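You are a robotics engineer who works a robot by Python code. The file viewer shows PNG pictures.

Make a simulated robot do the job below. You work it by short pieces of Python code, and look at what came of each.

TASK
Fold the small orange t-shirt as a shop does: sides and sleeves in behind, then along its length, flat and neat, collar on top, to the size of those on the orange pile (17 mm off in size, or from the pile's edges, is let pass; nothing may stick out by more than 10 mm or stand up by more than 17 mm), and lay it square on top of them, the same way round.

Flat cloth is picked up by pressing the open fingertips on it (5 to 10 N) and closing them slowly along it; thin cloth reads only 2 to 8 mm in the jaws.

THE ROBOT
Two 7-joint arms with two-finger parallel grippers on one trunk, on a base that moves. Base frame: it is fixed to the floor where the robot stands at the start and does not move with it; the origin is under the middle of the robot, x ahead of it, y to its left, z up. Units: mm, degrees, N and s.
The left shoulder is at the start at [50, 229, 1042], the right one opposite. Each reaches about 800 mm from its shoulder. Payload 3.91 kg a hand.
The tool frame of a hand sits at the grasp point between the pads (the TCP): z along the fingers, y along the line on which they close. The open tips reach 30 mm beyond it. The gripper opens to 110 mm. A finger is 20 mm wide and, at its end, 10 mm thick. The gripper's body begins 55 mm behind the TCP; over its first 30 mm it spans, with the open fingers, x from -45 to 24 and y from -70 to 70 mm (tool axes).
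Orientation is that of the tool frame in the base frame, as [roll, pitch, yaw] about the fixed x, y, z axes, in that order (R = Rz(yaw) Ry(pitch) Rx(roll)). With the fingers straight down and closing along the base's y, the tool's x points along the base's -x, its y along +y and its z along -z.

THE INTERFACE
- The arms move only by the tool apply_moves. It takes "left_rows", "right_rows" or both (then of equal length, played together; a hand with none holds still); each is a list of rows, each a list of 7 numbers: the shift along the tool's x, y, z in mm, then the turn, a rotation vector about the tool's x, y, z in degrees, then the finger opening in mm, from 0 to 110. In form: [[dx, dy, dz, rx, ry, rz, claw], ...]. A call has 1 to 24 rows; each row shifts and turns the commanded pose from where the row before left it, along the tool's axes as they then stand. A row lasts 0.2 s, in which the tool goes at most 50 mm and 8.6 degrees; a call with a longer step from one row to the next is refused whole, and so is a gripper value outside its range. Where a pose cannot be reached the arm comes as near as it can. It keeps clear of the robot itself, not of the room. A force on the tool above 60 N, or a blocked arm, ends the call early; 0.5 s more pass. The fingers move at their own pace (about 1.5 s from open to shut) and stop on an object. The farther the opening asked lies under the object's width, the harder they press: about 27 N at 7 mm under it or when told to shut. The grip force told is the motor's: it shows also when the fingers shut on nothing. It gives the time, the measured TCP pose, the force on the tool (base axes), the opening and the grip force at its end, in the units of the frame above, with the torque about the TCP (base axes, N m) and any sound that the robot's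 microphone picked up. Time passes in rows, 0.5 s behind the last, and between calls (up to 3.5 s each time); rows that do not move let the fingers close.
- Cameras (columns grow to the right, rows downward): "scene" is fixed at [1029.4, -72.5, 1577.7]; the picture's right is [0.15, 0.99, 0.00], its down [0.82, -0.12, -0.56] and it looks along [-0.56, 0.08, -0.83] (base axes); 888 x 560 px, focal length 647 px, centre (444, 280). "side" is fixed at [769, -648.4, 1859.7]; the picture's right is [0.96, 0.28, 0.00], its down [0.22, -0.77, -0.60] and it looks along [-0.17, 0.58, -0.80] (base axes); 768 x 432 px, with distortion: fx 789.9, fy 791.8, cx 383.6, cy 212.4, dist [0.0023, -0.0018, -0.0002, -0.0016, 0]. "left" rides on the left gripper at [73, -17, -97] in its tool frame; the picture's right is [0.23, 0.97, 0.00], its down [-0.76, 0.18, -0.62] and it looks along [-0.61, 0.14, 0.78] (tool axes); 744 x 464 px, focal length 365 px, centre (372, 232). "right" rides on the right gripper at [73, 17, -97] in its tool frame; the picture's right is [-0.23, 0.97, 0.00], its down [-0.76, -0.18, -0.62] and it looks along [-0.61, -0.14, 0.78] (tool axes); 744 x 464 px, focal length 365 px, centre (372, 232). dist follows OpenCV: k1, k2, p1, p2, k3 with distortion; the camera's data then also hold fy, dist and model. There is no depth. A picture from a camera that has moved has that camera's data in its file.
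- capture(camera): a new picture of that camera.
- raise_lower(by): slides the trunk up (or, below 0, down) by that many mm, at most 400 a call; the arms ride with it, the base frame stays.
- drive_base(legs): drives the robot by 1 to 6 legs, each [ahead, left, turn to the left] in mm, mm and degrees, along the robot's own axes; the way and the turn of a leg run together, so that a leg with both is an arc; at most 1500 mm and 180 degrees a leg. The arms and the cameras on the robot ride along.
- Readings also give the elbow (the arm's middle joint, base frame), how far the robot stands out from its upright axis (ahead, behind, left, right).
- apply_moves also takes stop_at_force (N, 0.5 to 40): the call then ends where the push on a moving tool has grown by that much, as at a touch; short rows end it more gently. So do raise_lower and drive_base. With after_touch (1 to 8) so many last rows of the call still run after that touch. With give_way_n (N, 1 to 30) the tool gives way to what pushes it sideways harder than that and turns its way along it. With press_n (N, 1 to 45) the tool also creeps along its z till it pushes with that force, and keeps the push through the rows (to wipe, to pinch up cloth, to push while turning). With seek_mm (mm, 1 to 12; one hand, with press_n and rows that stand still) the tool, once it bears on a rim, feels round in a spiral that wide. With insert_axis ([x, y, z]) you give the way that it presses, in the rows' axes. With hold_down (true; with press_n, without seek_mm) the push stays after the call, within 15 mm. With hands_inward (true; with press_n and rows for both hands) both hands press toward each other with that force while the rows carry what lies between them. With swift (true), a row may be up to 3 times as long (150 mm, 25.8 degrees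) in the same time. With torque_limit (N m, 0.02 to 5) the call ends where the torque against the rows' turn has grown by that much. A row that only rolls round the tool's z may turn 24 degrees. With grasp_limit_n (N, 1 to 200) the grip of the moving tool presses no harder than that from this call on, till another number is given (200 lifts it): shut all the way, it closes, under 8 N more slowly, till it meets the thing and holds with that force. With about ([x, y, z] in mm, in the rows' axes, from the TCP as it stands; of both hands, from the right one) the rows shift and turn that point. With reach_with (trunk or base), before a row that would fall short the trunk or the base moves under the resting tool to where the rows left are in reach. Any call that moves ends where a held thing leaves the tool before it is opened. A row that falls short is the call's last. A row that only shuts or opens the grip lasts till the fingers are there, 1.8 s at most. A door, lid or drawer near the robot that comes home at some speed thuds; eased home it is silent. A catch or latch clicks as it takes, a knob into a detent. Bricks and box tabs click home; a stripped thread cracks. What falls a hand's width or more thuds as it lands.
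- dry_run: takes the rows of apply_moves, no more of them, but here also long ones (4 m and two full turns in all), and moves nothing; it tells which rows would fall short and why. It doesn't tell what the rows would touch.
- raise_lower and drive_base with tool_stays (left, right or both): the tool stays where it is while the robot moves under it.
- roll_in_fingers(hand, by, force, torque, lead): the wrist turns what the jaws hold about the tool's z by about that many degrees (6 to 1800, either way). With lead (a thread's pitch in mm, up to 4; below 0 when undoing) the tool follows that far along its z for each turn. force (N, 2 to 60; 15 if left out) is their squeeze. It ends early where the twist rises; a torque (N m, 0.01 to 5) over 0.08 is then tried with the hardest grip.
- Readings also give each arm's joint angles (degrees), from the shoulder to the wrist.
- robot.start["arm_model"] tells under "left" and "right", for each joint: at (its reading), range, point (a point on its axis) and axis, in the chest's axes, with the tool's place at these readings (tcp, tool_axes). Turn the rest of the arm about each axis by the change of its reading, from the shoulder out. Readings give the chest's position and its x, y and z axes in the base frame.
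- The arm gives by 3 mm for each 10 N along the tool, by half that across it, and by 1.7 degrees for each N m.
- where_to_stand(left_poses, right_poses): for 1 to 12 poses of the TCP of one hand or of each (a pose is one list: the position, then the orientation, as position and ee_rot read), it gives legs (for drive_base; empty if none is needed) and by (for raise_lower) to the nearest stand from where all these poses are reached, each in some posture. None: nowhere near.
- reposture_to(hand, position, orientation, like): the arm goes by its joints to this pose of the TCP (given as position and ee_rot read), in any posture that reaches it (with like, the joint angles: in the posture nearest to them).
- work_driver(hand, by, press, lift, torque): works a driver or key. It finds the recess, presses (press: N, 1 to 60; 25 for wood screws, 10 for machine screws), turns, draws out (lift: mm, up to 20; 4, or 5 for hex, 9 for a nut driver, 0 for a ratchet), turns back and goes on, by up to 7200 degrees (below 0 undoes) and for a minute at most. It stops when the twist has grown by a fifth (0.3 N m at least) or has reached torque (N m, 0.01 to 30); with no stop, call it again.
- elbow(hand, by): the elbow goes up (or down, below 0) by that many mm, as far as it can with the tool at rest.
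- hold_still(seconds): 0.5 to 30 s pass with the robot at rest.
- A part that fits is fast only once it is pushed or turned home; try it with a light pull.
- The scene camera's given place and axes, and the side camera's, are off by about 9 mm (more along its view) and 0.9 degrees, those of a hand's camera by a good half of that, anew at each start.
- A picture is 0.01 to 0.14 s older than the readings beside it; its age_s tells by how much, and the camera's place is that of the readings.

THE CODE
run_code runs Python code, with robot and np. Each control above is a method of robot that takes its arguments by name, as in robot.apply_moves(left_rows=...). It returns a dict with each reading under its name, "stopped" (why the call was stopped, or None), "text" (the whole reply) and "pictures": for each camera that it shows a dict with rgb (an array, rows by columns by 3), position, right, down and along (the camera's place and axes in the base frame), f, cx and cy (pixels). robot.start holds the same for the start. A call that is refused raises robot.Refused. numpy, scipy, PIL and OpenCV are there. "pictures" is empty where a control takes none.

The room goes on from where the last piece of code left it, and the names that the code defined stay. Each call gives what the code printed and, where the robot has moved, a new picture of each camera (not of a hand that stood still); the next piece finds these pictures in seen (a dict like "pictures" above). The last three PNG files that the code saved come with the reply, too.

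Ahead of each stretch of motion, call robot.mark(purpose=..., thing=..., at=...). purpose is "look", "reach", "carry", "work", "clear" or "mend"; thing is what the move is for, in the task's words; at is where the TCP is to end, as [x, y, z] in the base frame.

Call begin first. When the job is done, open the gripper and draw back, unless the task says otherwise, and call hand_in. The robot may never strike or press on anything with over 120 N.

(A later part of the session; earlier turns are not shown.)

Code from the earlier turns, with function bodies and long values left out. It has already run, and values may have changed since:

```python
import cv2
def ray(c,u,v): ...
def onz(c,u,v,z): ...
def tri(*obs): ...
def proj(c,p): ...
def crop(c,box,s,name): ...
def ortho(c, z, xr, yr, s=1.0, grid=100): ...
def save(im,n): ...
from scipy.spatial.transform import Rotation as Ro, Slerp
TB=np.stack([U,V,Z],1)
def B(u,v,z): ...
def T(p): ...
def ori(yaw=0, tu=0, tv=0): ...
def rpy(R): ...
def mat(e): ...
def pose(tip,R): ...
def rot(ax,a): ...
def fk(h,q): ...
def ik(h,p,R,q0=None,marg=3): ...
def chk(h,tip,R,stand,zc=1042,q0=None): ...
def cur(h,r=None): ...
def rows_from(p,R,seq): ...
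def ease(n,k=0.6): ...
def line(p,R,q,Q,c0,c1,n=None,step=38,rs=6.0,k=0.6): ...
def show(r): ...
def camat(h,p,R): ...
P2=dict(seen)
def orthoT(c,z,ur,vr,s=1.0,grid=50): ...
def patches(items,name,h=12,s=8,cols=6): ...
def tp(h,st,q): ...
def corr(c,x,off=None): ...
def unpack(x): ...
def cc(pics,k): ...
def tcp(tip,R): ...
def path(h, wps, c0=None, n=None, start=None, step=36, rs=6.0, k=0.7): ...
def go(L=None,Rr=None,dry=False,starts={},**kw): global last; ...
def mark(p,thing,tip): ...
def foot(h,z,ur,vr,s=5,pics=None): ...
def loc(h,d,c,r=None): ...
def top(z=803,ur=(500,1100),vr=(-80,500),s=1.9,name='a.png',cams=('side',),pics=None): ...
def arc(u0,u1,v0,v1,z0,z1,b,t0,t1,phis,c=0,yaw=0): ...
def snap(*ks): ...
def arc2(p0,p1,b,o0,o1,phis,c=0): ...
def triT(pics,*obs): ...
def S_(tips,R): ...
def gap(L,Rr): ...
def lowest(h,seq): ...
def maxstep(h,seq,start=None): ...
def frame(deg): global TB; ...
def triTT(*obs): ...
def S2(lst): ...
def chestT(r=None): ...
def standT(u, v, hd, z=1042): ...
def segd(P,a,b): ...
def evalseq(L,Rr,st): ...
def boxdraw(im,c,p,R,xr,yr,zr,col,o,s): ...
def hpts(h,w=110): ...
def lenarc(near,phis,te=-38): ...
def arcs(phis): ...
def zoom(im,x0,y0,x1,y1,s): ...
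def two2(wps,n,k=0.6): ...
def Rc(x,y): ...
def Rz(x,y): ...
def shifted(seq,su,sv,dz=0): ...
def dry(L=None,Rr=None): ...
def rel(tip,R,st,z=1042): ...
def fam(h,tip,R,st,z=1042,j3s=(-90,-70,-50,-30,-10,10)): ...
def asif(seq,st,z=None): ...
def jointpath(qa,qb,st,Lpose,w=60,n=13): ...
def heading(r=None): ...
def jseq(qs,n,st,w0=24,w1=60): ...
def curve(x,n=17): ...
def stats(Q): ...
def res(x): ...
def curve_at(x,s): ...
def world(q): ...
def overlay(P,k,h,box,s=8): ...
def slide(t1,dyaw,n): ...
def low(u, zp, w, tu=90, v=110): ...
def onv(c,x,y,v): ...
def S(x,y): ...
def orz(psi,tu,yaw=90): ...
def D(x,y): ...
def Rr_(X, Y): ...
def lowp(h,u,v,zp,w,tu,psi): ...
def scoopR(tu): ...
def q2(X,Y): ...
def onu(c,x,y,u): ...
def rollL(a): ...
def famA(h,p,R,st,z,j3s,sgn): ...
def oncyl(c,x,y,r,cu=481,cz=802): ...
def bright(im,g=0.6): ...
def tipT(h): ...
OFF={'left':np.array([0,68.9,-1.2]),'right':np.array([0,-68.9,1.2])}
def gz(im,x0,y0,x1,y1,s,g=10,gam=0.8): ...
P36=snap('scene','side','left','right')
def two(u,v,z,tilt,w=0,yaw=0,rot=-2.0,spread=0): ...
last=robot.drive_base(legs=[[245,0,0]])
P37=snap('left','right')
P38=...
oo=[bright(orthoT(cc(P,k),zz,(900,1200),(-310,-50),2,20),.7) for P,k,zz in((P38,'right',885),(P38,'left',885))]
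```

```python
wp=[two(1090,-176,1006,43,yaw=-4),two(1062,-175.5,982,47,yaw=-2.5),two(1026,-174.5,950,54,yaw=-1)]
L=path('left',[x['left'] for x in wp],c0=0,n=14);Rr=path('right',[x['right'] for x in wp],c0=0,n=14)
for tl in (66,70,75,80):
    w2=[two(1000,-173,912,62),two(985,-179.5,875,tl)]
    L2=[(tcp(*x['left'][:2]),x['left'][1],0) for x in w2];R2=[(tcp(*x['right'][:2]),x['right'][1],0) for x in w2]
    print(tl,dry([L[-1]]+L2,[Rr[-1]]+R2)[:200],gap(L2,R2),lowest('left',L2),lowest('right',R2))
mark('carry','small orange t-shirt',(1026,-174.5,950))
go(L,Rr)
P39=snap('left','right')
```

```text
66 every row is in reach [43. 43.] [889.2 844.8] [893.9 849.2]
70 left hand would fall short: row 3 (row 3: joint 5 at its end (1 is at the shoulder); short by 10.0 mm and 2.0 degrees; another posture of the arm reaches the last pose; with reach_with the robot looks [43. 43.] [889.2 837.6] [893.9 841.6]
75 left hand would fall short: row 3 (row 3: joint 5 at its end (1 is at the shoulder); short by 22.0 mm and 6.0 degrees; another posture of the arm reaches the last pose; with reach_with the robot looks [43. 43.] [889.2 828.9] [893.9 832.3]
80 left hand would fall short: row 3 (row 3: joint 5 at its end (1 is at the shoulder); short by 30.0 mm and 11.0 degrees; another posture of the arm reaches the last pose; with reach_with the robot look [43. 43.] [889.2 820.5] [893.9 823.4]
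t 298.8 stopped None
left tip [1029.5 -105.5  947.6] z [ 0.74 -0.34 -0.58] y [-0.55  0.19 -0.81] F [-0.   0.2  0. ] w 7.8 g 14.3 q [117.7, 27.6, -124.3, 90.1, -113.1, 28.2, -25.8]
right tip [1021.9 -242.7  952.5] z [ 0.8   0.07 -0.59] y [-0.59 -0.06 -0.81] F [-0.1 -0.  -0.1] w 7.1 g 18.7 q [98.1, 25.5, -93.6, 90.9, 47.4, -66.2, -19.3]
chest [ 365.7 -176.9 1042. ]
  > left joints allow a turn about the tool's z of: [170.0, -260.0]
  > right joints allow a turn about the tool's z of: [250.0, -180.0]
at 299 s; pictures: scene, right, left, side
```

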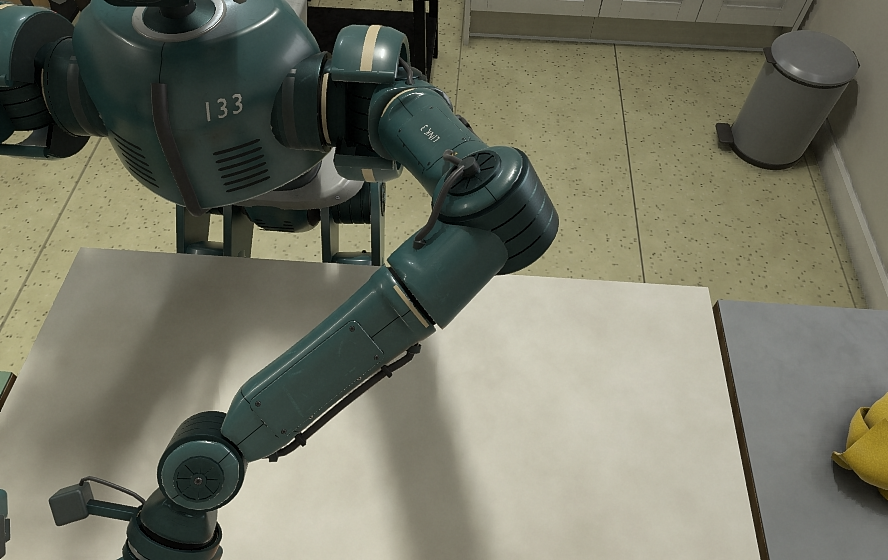

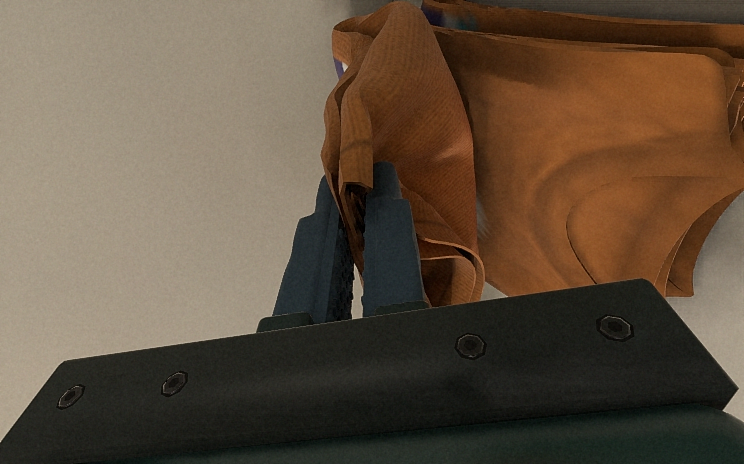

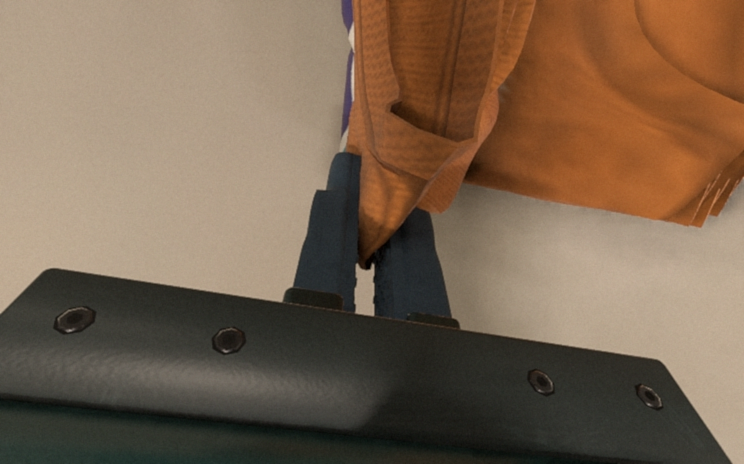

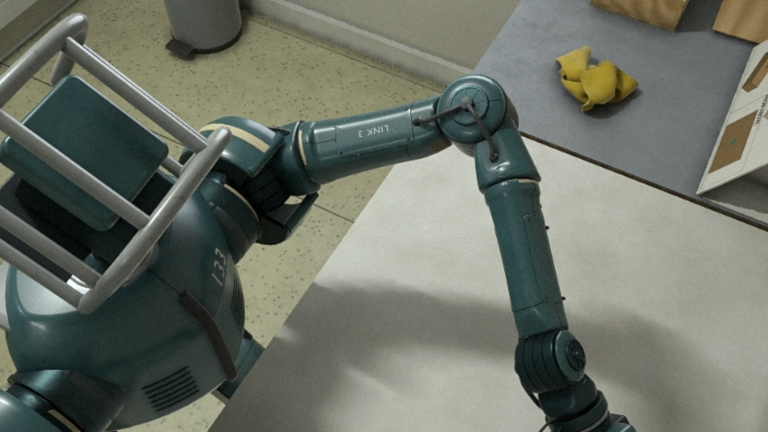

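```python
oo=[bright(orthoT(cc(P,k),zz,(900,1200),(-310,-50),2,20),.7) for P,k,zz in((P39,'right',858),(P39,'left',858),(P39,'right',880))]
save(np.hstack(oo),'a.png')
for k in('left','right'): print(k,T(cc(P39,k)['position']).round())
save(gz(P39['right']['rgb'],310,0,744,310,3.4,gam=.55),'b.png')
```

```text
left [ 917. -132. 1034.]
right [ 915. -327. 1011.]
at 299 s; pictures: a.png, b.png
```

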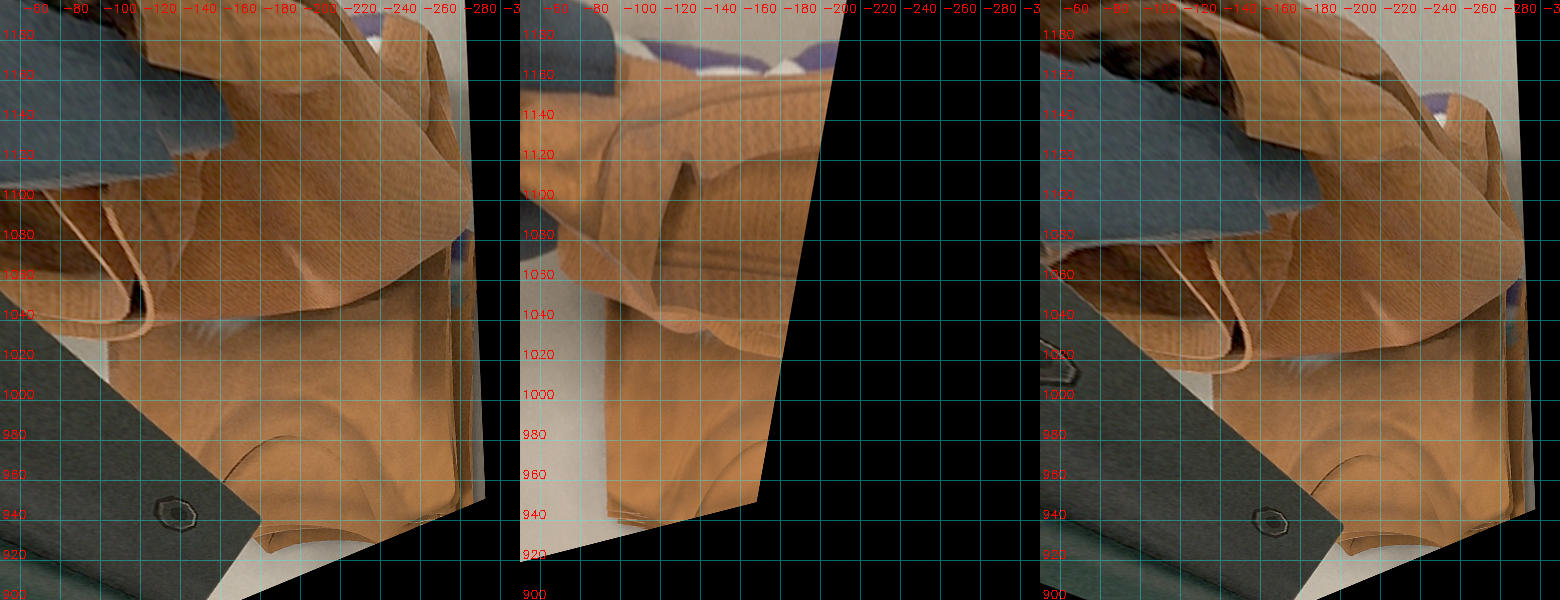

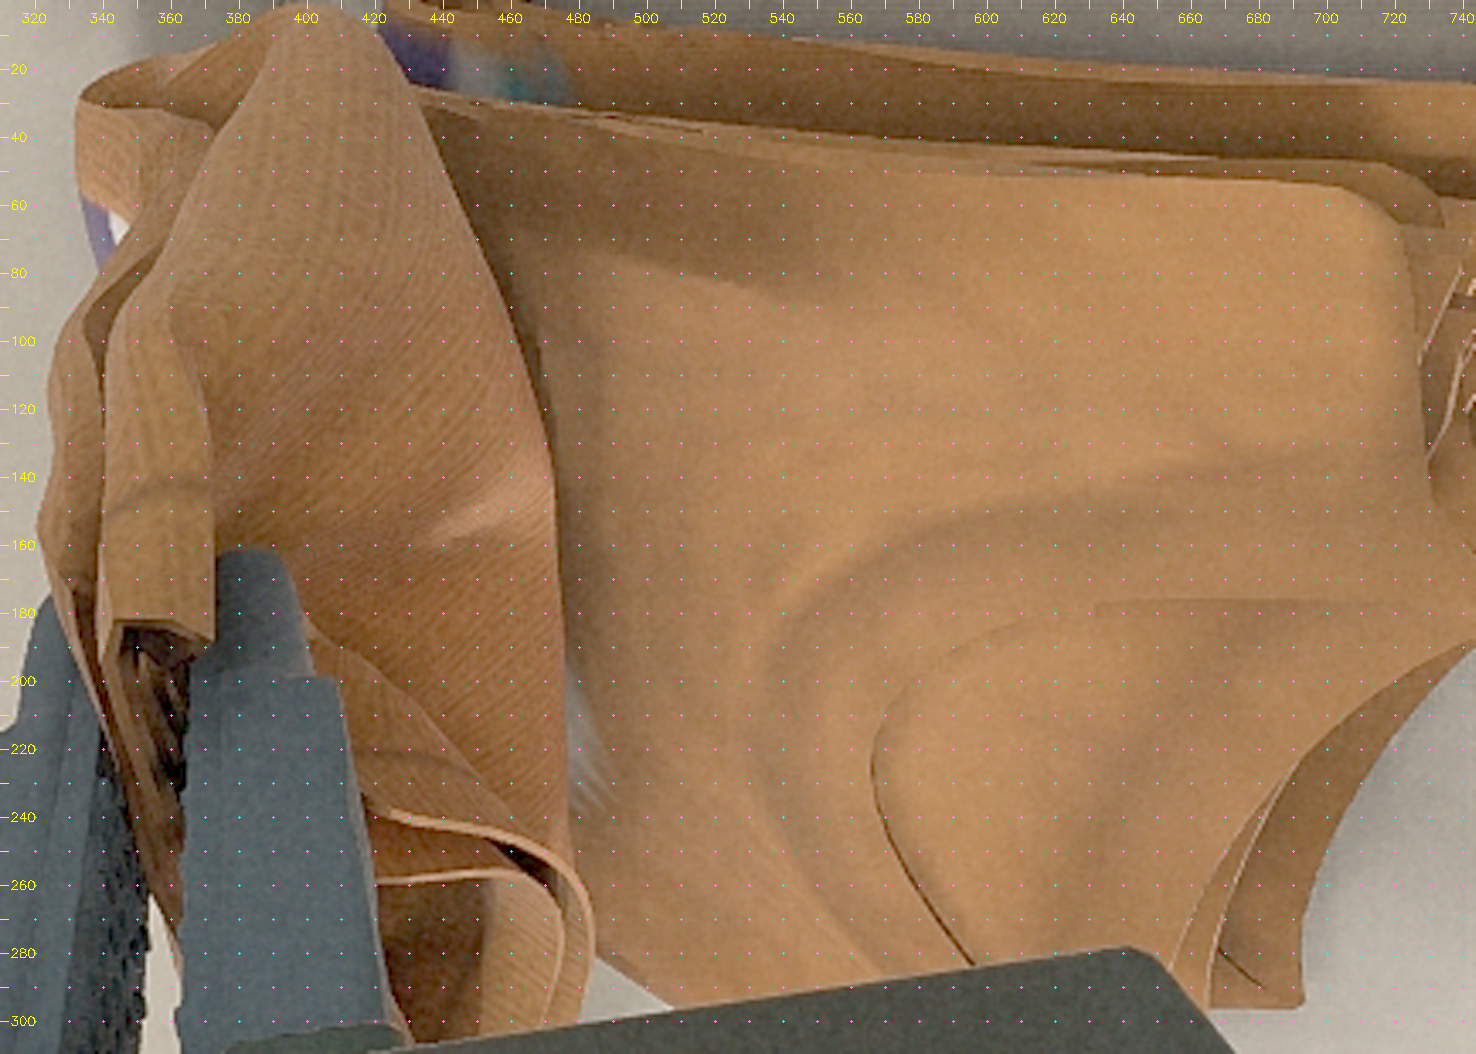

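```python
wp=[two(1001,-174,914,60),two(990,-174.5,891,64),two(985,-179,874,65)]
for x,k in((wp[1],.5),(wp[2],1)):
    zm=(x['left'][0][2]+x['right'][0][2])/2
    for h in x: x[h][0][2]+=k*(zm-x[h][0][2])
L=path('left',[x['left'] for x in wp],c0=0,n=14);Rr=path('right',[x['right'] for x in wp],c0=0,n=14)
print(wp[2]['left'][0],wp[2]['right'][0])
mark('carry','small orange t-shirt',(985,-179,874))
go(L,Rr,stop_at_force=5)
P40=snap('left','right')
```

```text
[ 987.33 -110.16  874.  ] [ 982.67 -247.84  874.  ]
t 303.4 stopped None
left tip [ 987.3 -108.9  876.2] z [ 0.85 -0.32 -0.42] y [-0.38  0.18 -0.91] F [0.4 1.6 2.7] w 7.6 g 14.3 q [99.3, 34.7, -115.3, 105.3, -163.3, 44.3, 3.4]
right tip [ 983.2 -248.2  874.1] z [ 0.9   0.08 -0.42] y [-0.42 -0.07 -0.91] F [-0.1  0.3  1.4] w 7.1 g 19.1 q [87.6, 30.4, -100.8, 105.3, 17.4, -67.6, 0.0]
chest [ 365.3 -176.7 1041.7]
  > left joints allow a turn about the tool's z of: [180.0, -240.0]
  > right joints allow a turn about the tool's z of: [250.0, -210.0]
at 303 s; pictures: scene, right, left, side
```

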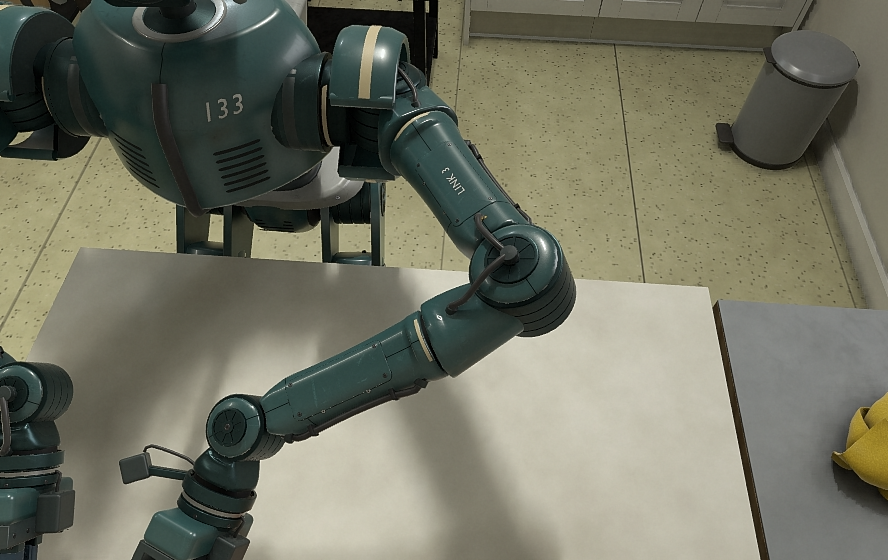

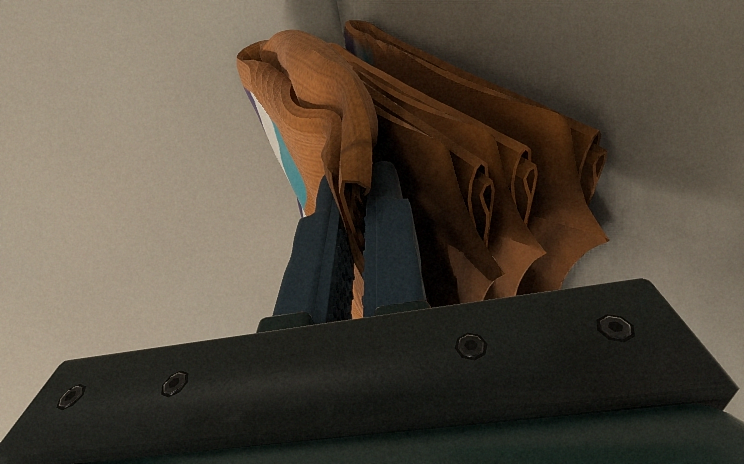

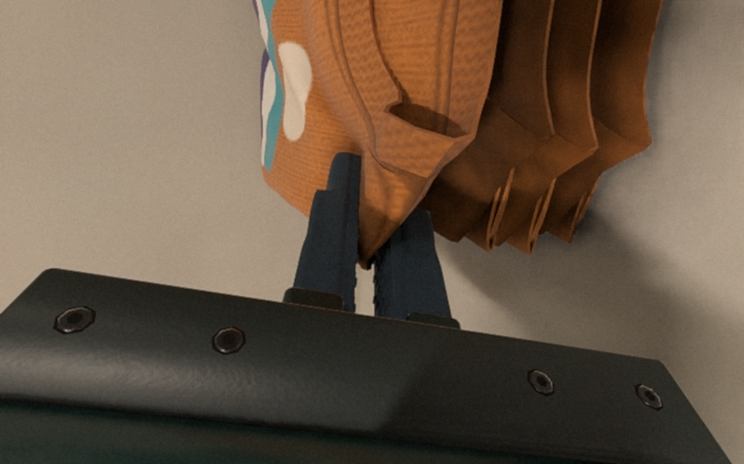

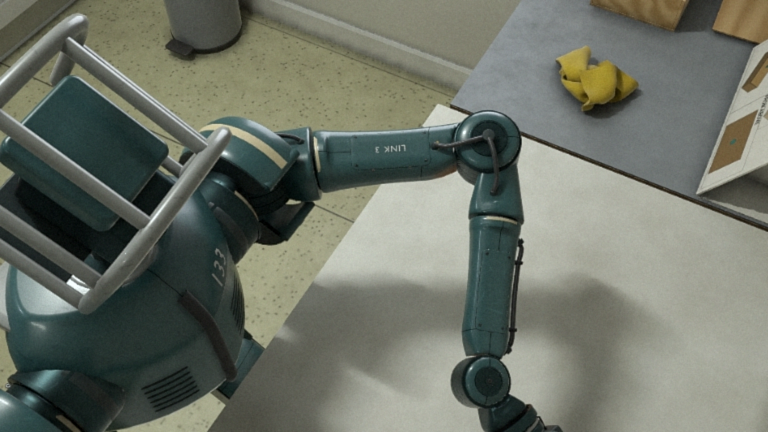

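```python
for k in('left','right'): print(k,T(cc(P40,k)['position']).round())
o=gz(P40['right']['rgb'],220,0,630,320,3.6,gam=.5)
c=cc(P40,'right')
for q in[(1140,-274,858),(950,-276,858),(1140,-274,885),(925,-234,850)]:
    xy=(proj(c,B(*q))[0]+.5-[220,0])*3.6;cv2.circle(o,tuple(int(v) for v in xy),5,(255,0,0),1)
save(o,'a.png')
o=gz(P40['left']['rgb'],240,0,670,280,3.6,gam=.6)
c=cc(P40,'left')
for q in[(1140,-95,858),(950,-93,858),(1140,-93,885),(923,-130,850)]:
    xy=(proj(c,B(*q))[0]+.5-[240,0])*3.6;cv2.circle(o,tuple(int(v) for v in xy),5,(255,0,0),1)
save(o,'b.png')
oo=[bright(orthoT(cc(P40,k),zz,(900,1200),(-310,-50),2,20),.7) for k,zz in(('right',868),('right',884),('left',884))]
save(np.hstack(oo),'c.png')
```

```text
left [ 861. -140.  938.]
right [ 868. -334.  910.]
at 303 s; pictures: a.png, b.png, c.png
```

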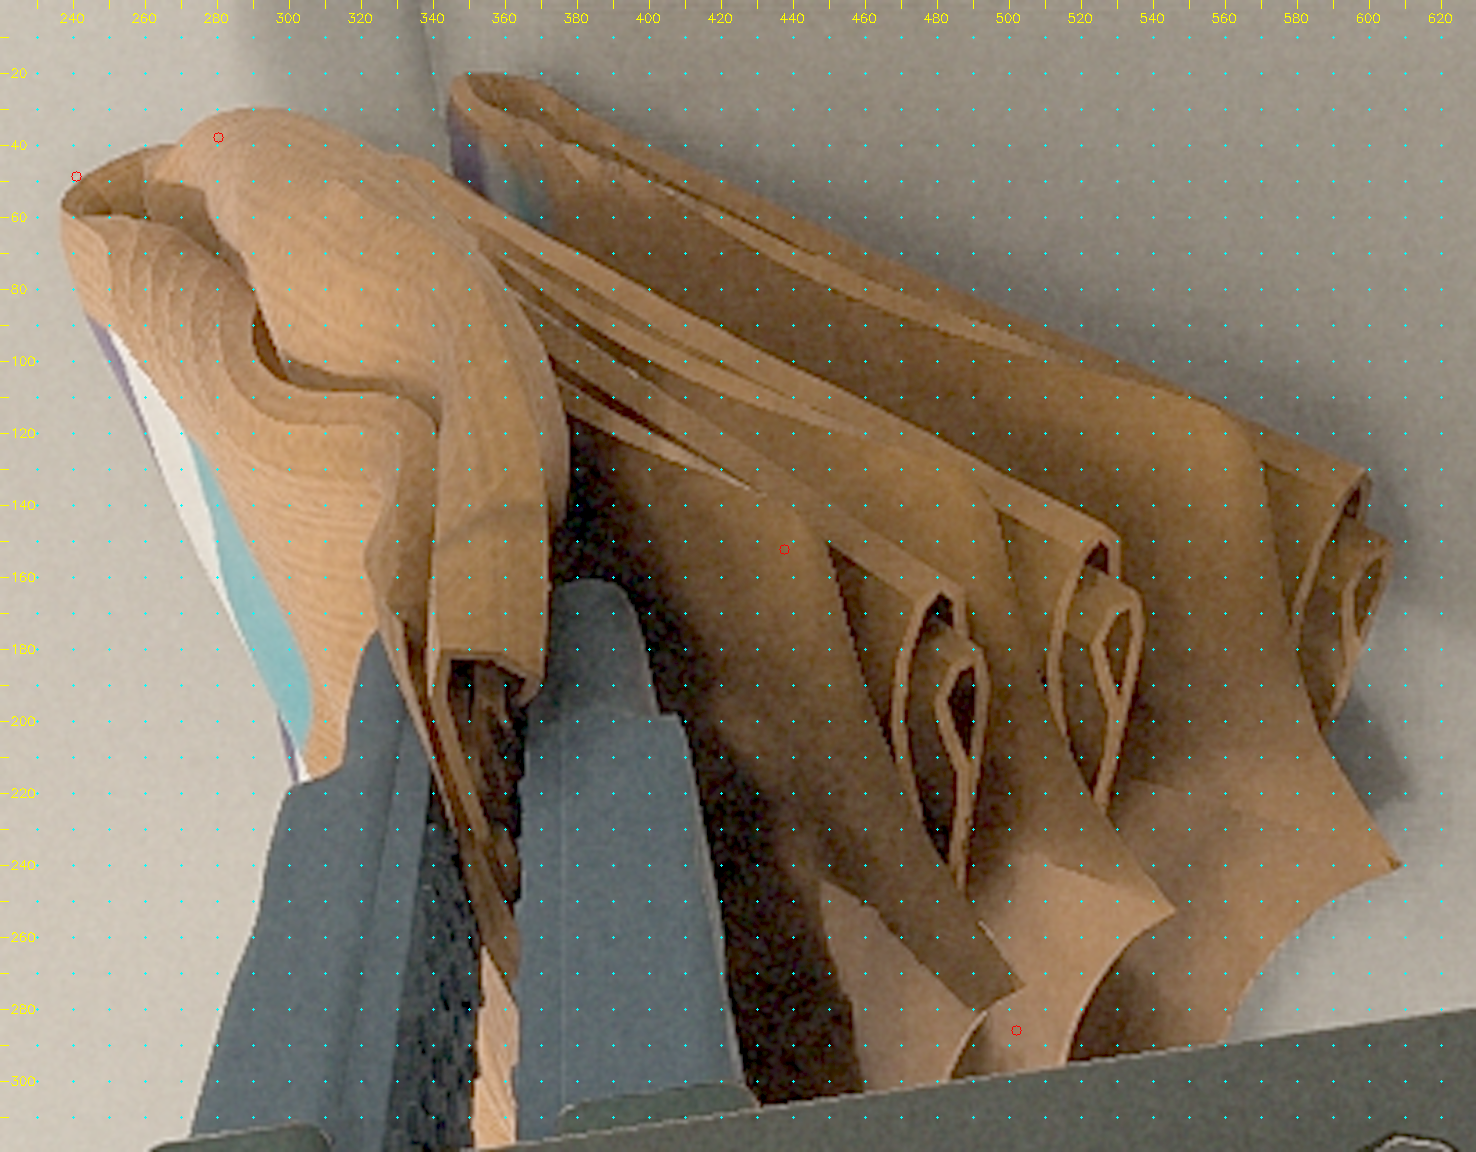

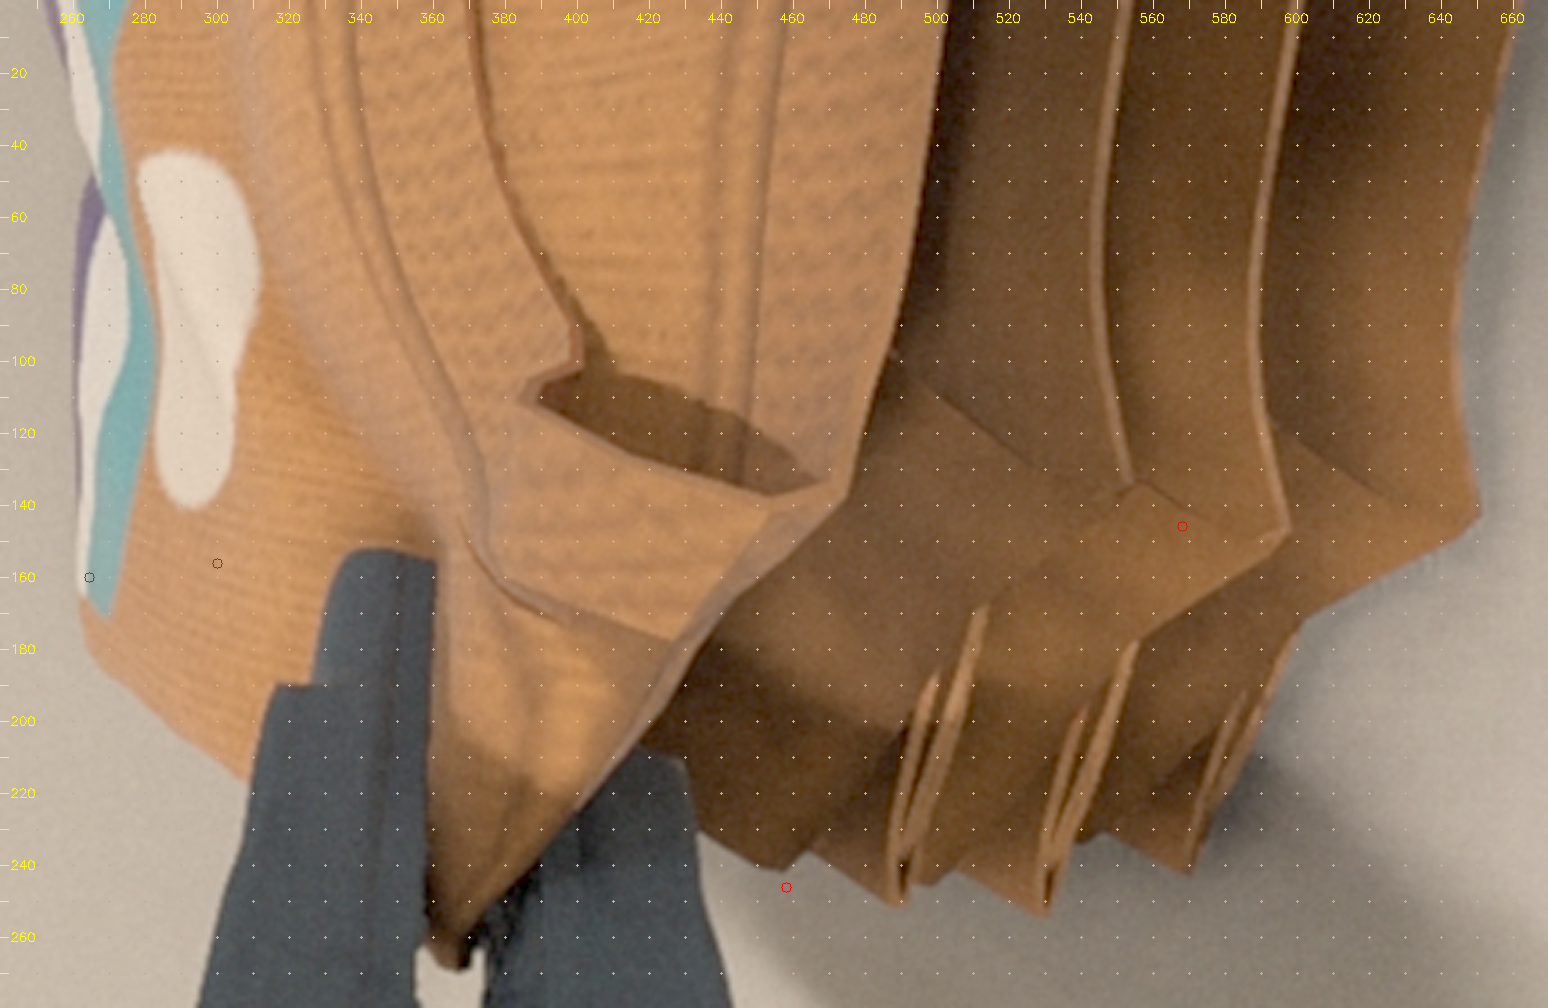

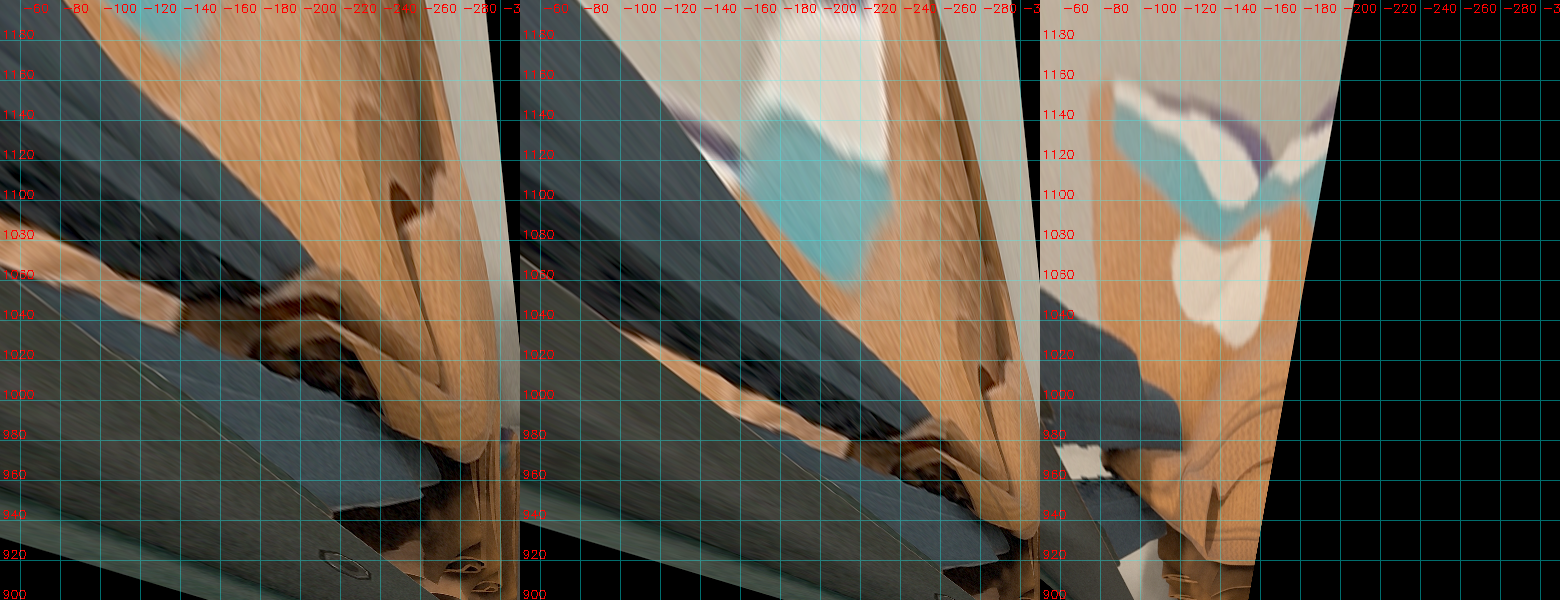

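```python
def rel(h,dv):
    p,R=cur(h);tip=T(p+30*R[:,2]);up=-(TB.T@R[:,1]);w0=last[h+'_gripper_width']
    s=[]
    for w in(13,19,24,24):
        t=tip+up*(w-w0)/2+[0,0,1.0];s.append((tcp(t,R),R,float(w)))
    for e in ease(11,0.7):
        s.append((tcp(t+np.array([-85*e,dv*e,16*e*e+4*e]),R),R,24.0))
    return s
L=rel('left',0);Rr=rel('right',0)
print(gap(L,Rr),lowest('left',L),lowest('right',Rr))
mark('clear','small orange t-shirt',(903,-179,903))
if go(L,Rr): P41=snap('left','right')
```

```text
[43. 42. 42. 42. 42. 42. 42. 42. 42. 42. 42. 42. 42. 42. 42.] [852.8 855.5 857.8 857.8 858.  858.4 859.2 860.6 862.6 865.1 868.  871.1 874.  876.3 877.8] [851.3 854.  856.3 856.3 856.5 856.9 857.8 859.1 861.1 863.6 866.6 869.7 872.5 874.8 876.3]
t 306.9 stopped None
left tip [ 905.9 -110.8  903.4] z [ 0.85 -0.32 -0.42] y [-0.38  0.18 -0.91] F [-0.   0.2  0. ] w 23.7 g 0.1 q [104.5, 39.9, -115.5, 124.3, -162.0, 56.6, 5.7]
right tip [ 901.7 -247.3  903.2] z [ 0.9   0.08 -0.42] y [-0.42 -0.07 -0.91] F [ 0.3 -0.   0.2] w 23.7 g 0.1 q [90.0, 33.6, -99.5, 123.6, 18.9, -82.4, 3.3]
chest [ 365.5 -176.7 1042.2]
  > left joints allow a turn about the tool's z of: [190.0, -220.0]
  > right joints allow a turn about the tool's z of: [250.0, -220.0]
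at 307 s; pictures: scene, right, left, side
```

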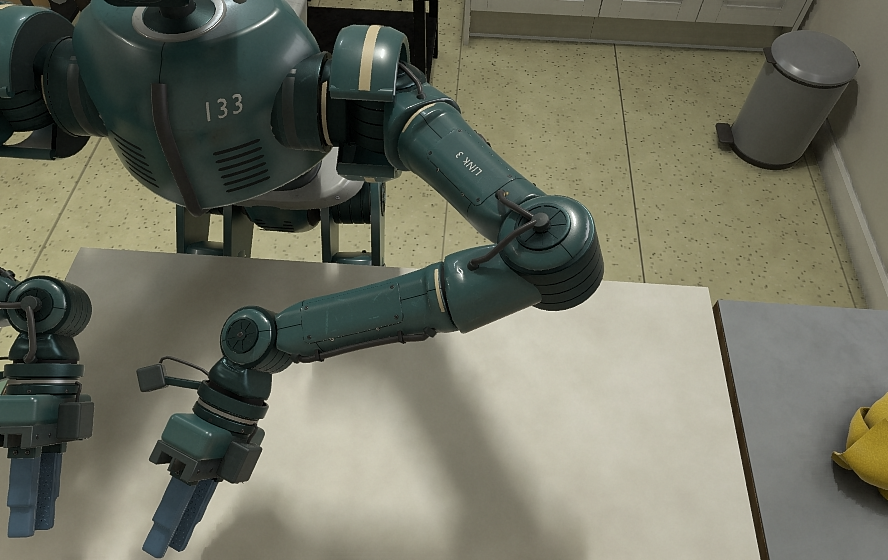

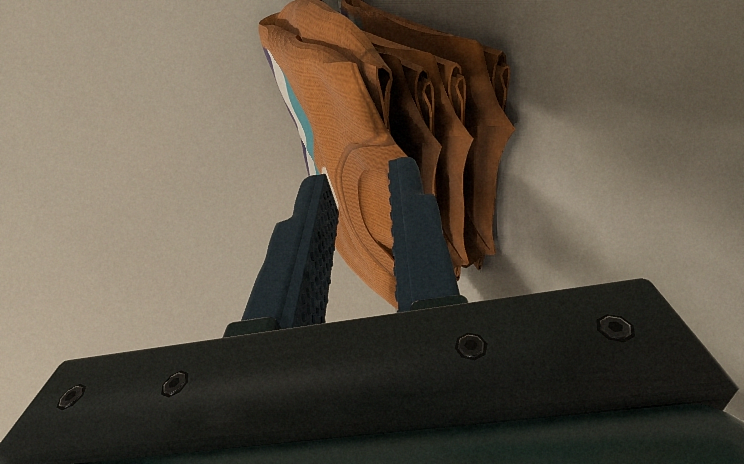

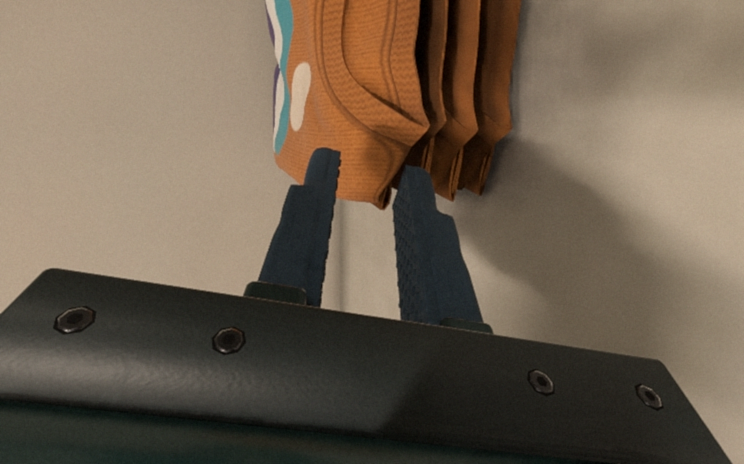

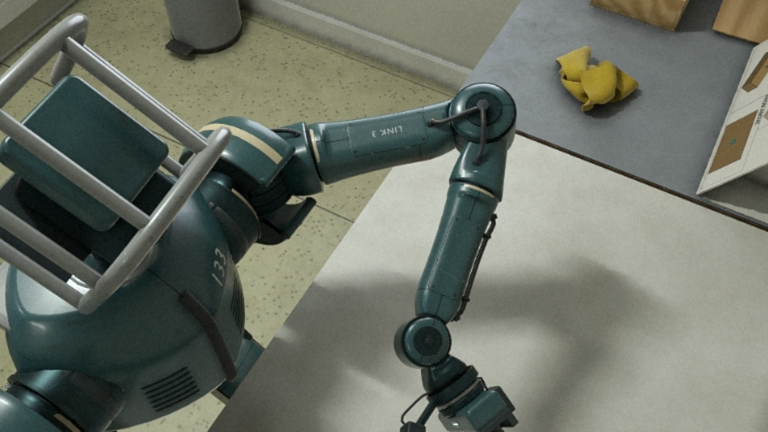

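```python
def level(P,k,box,s,gam=.6):
    # re-render the view upright
    c=cc(P,k);o=T(c['position']);tgt=np.array(box[0],float);f=box[1];W,H=box[2]
    a=(tgt-o)/np.linalg.norm(tgt-o);r=np.cross(a,[0,0,1]);r/=np.linalg.norm(r);d=np.cross(a,r)
    xs,ys=np.meshgrid(np.arange(W)-W/2,np.arange(H)-H/2)
    q=o+100*(a+xs[...,None]/f*r+ys[...,None]/f*d)
    xy=proj(c,q.reshape(-1,3)@TB.T).reshape(H,W,2).astype(np.float32)
    im=cv2.remap(P[k]['rgb'],xy[...,0],xy[...,1],cv2.INTER_CUBIC)
    vc=dict(position=TB@o,right=TB@r,down=TB@d,along=TB@a,f=f,cx=W/2,cy=H/2)
    return bright(im,gam),vc
o1,V41r=level(P41,'right',((985,-200,865),1200,(1500,900)),1,.5)
o2,V41l=level(P41,'left',((985,-150,865),1300,(1500,1000)),1,.65)
save(o1,'a.png');save(o2,'b.png')
```

```text
at 307 s; pictures: a.png, b.png
```

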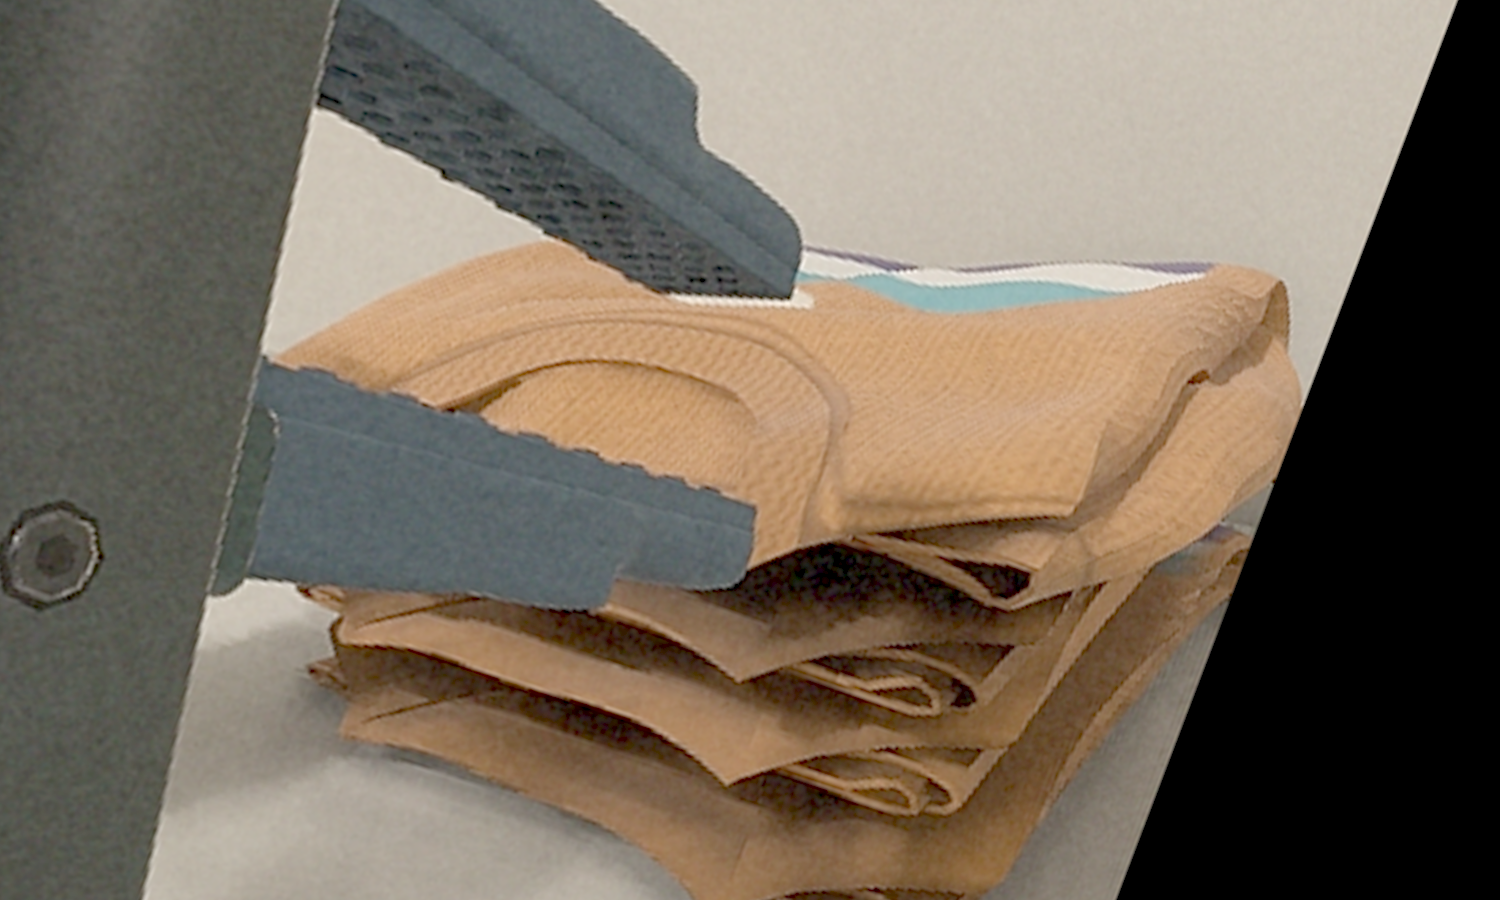

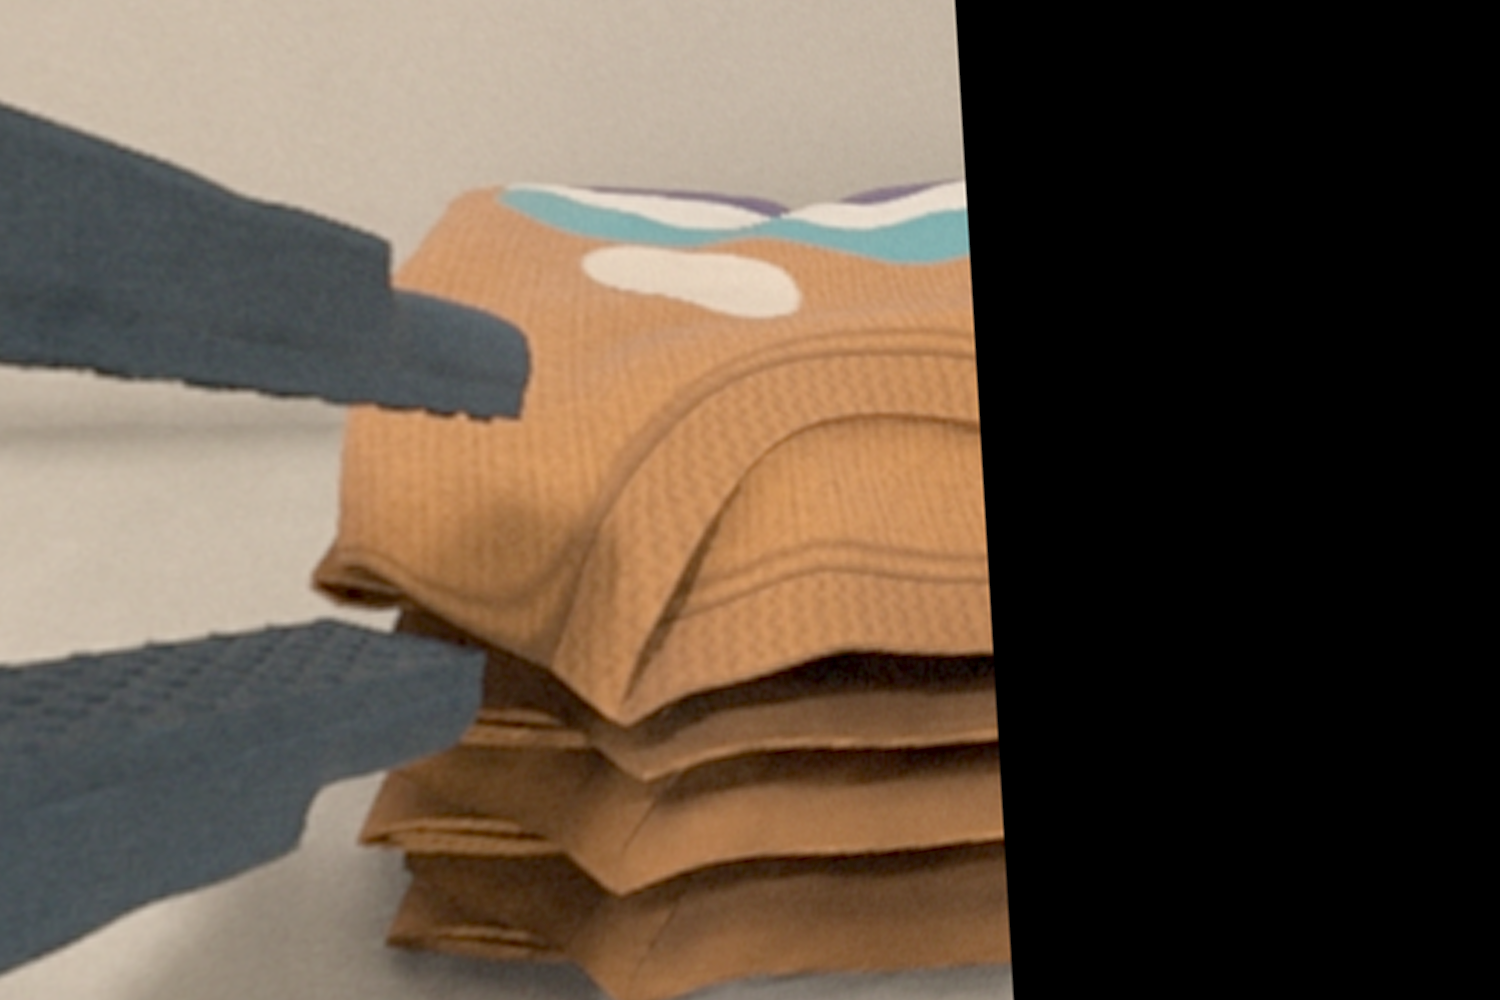

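```python
RL=orz(-25,45);RR=orz(0,50,180)
tl=np.array([930,-58,1010.]);tr=np.array([975,-266,1015.])
print(T(tcp(tl,RL)+RL@[73,-17,-97]).round(),T(tcp(tr,RR)+RR@[73,17,-97]).round())
L=path('left',[((905,-85,950),orz(-23,55),24),(tl,RL,24)],n=18)
Rr=path('right',[((910,-262,950),orz(4,58,125),50),(tr,RR,100)],n=18)
print(gap(L,Rr),lowest('left',L),lowest('right',Rr))
mark('look','small orange t-shirt',tr)
if go(L,Rr): P42=snap('left','right')
```

```text
[ 829.  -91. 1112.] [ 925. -283. 1153.]
[43. 46. 50. 55. 61. 67. 69. 67. 66. 66. 67. 69. 72. 76. 79. 83. 85. 87.] [880.  884.4 890.2 897.4 904.3 911.3 919.  927.2 935.7 944.4 953.  961.3 969.1 976.3 982.5 987.7 991.7 994.4] [ 879.5  884.   890.1  896.6  902.4  909.1  916.7  924.9  933.7  943.2  953.2  963.4  973.3  982.6  991.   998.1 1003.6 1007.3]
t 311.0 stopped None
left tip [ 930.2  -57.8 1009.8] z [ 0.64 -0.3  -0.71] y [-0.64  0.3  -0.71] F [-0.1  0.2  0.2] w 23.7 g 0.0 q [128.8, 42.6, -116.2, 106.9, -92.8, 47.8, -45.7]
right tip [ 975.9 -265.2 1014.8] z [ 0.76 -0.   -0.65] y [ 0.   -1.    0.01] F [ 0.1 -0.3 -0.1] w 100.1 g 0.1 q [119.8, 26.7, -107.4, 97.3, 67.4, -67.5, -102.4]
chest [ 365.6 -176.7 1042.6]
  > left joints allow a turn about the tool's z of: [120.0, -220.0]
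  > right joints allow a turn about the tool's z of: [340.0, -70.0]
at 311 s; pictures: scene, right, left, side
```

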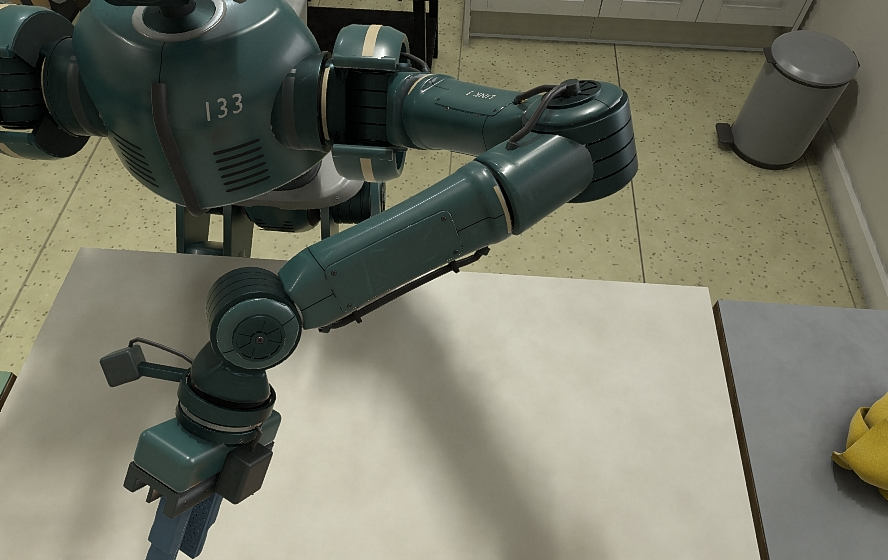

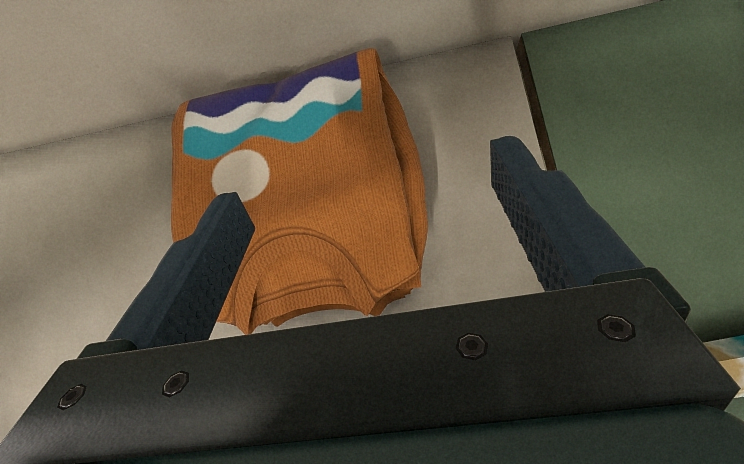

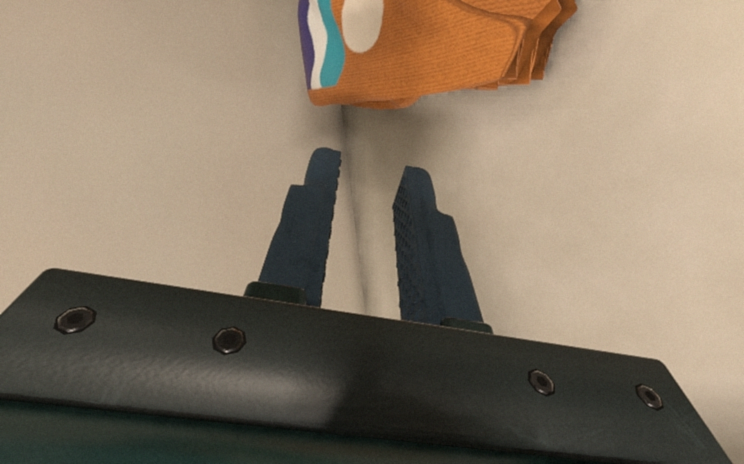

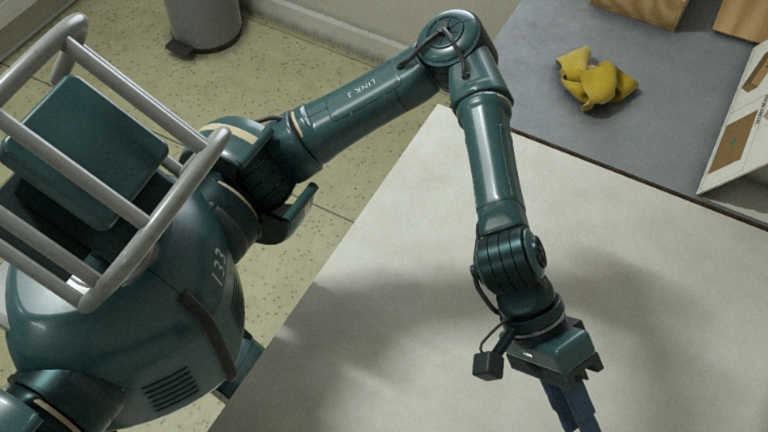

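```python
oo=[bright(orthoT(cc(P42,k),zz,(890,1170),(-310,-60),3.2,10),g) for k,zz,g in(('right',880,.6),('left',880,.75))]
save(np.hstack(oo),'a.png')
o1,V42r=level(P42,'right',((1020,-200,870),1300,(1300,1100)),1,.55)
save(o1,'b.png')
```

```text
at 311 s; pictures: a.png, b.png
```

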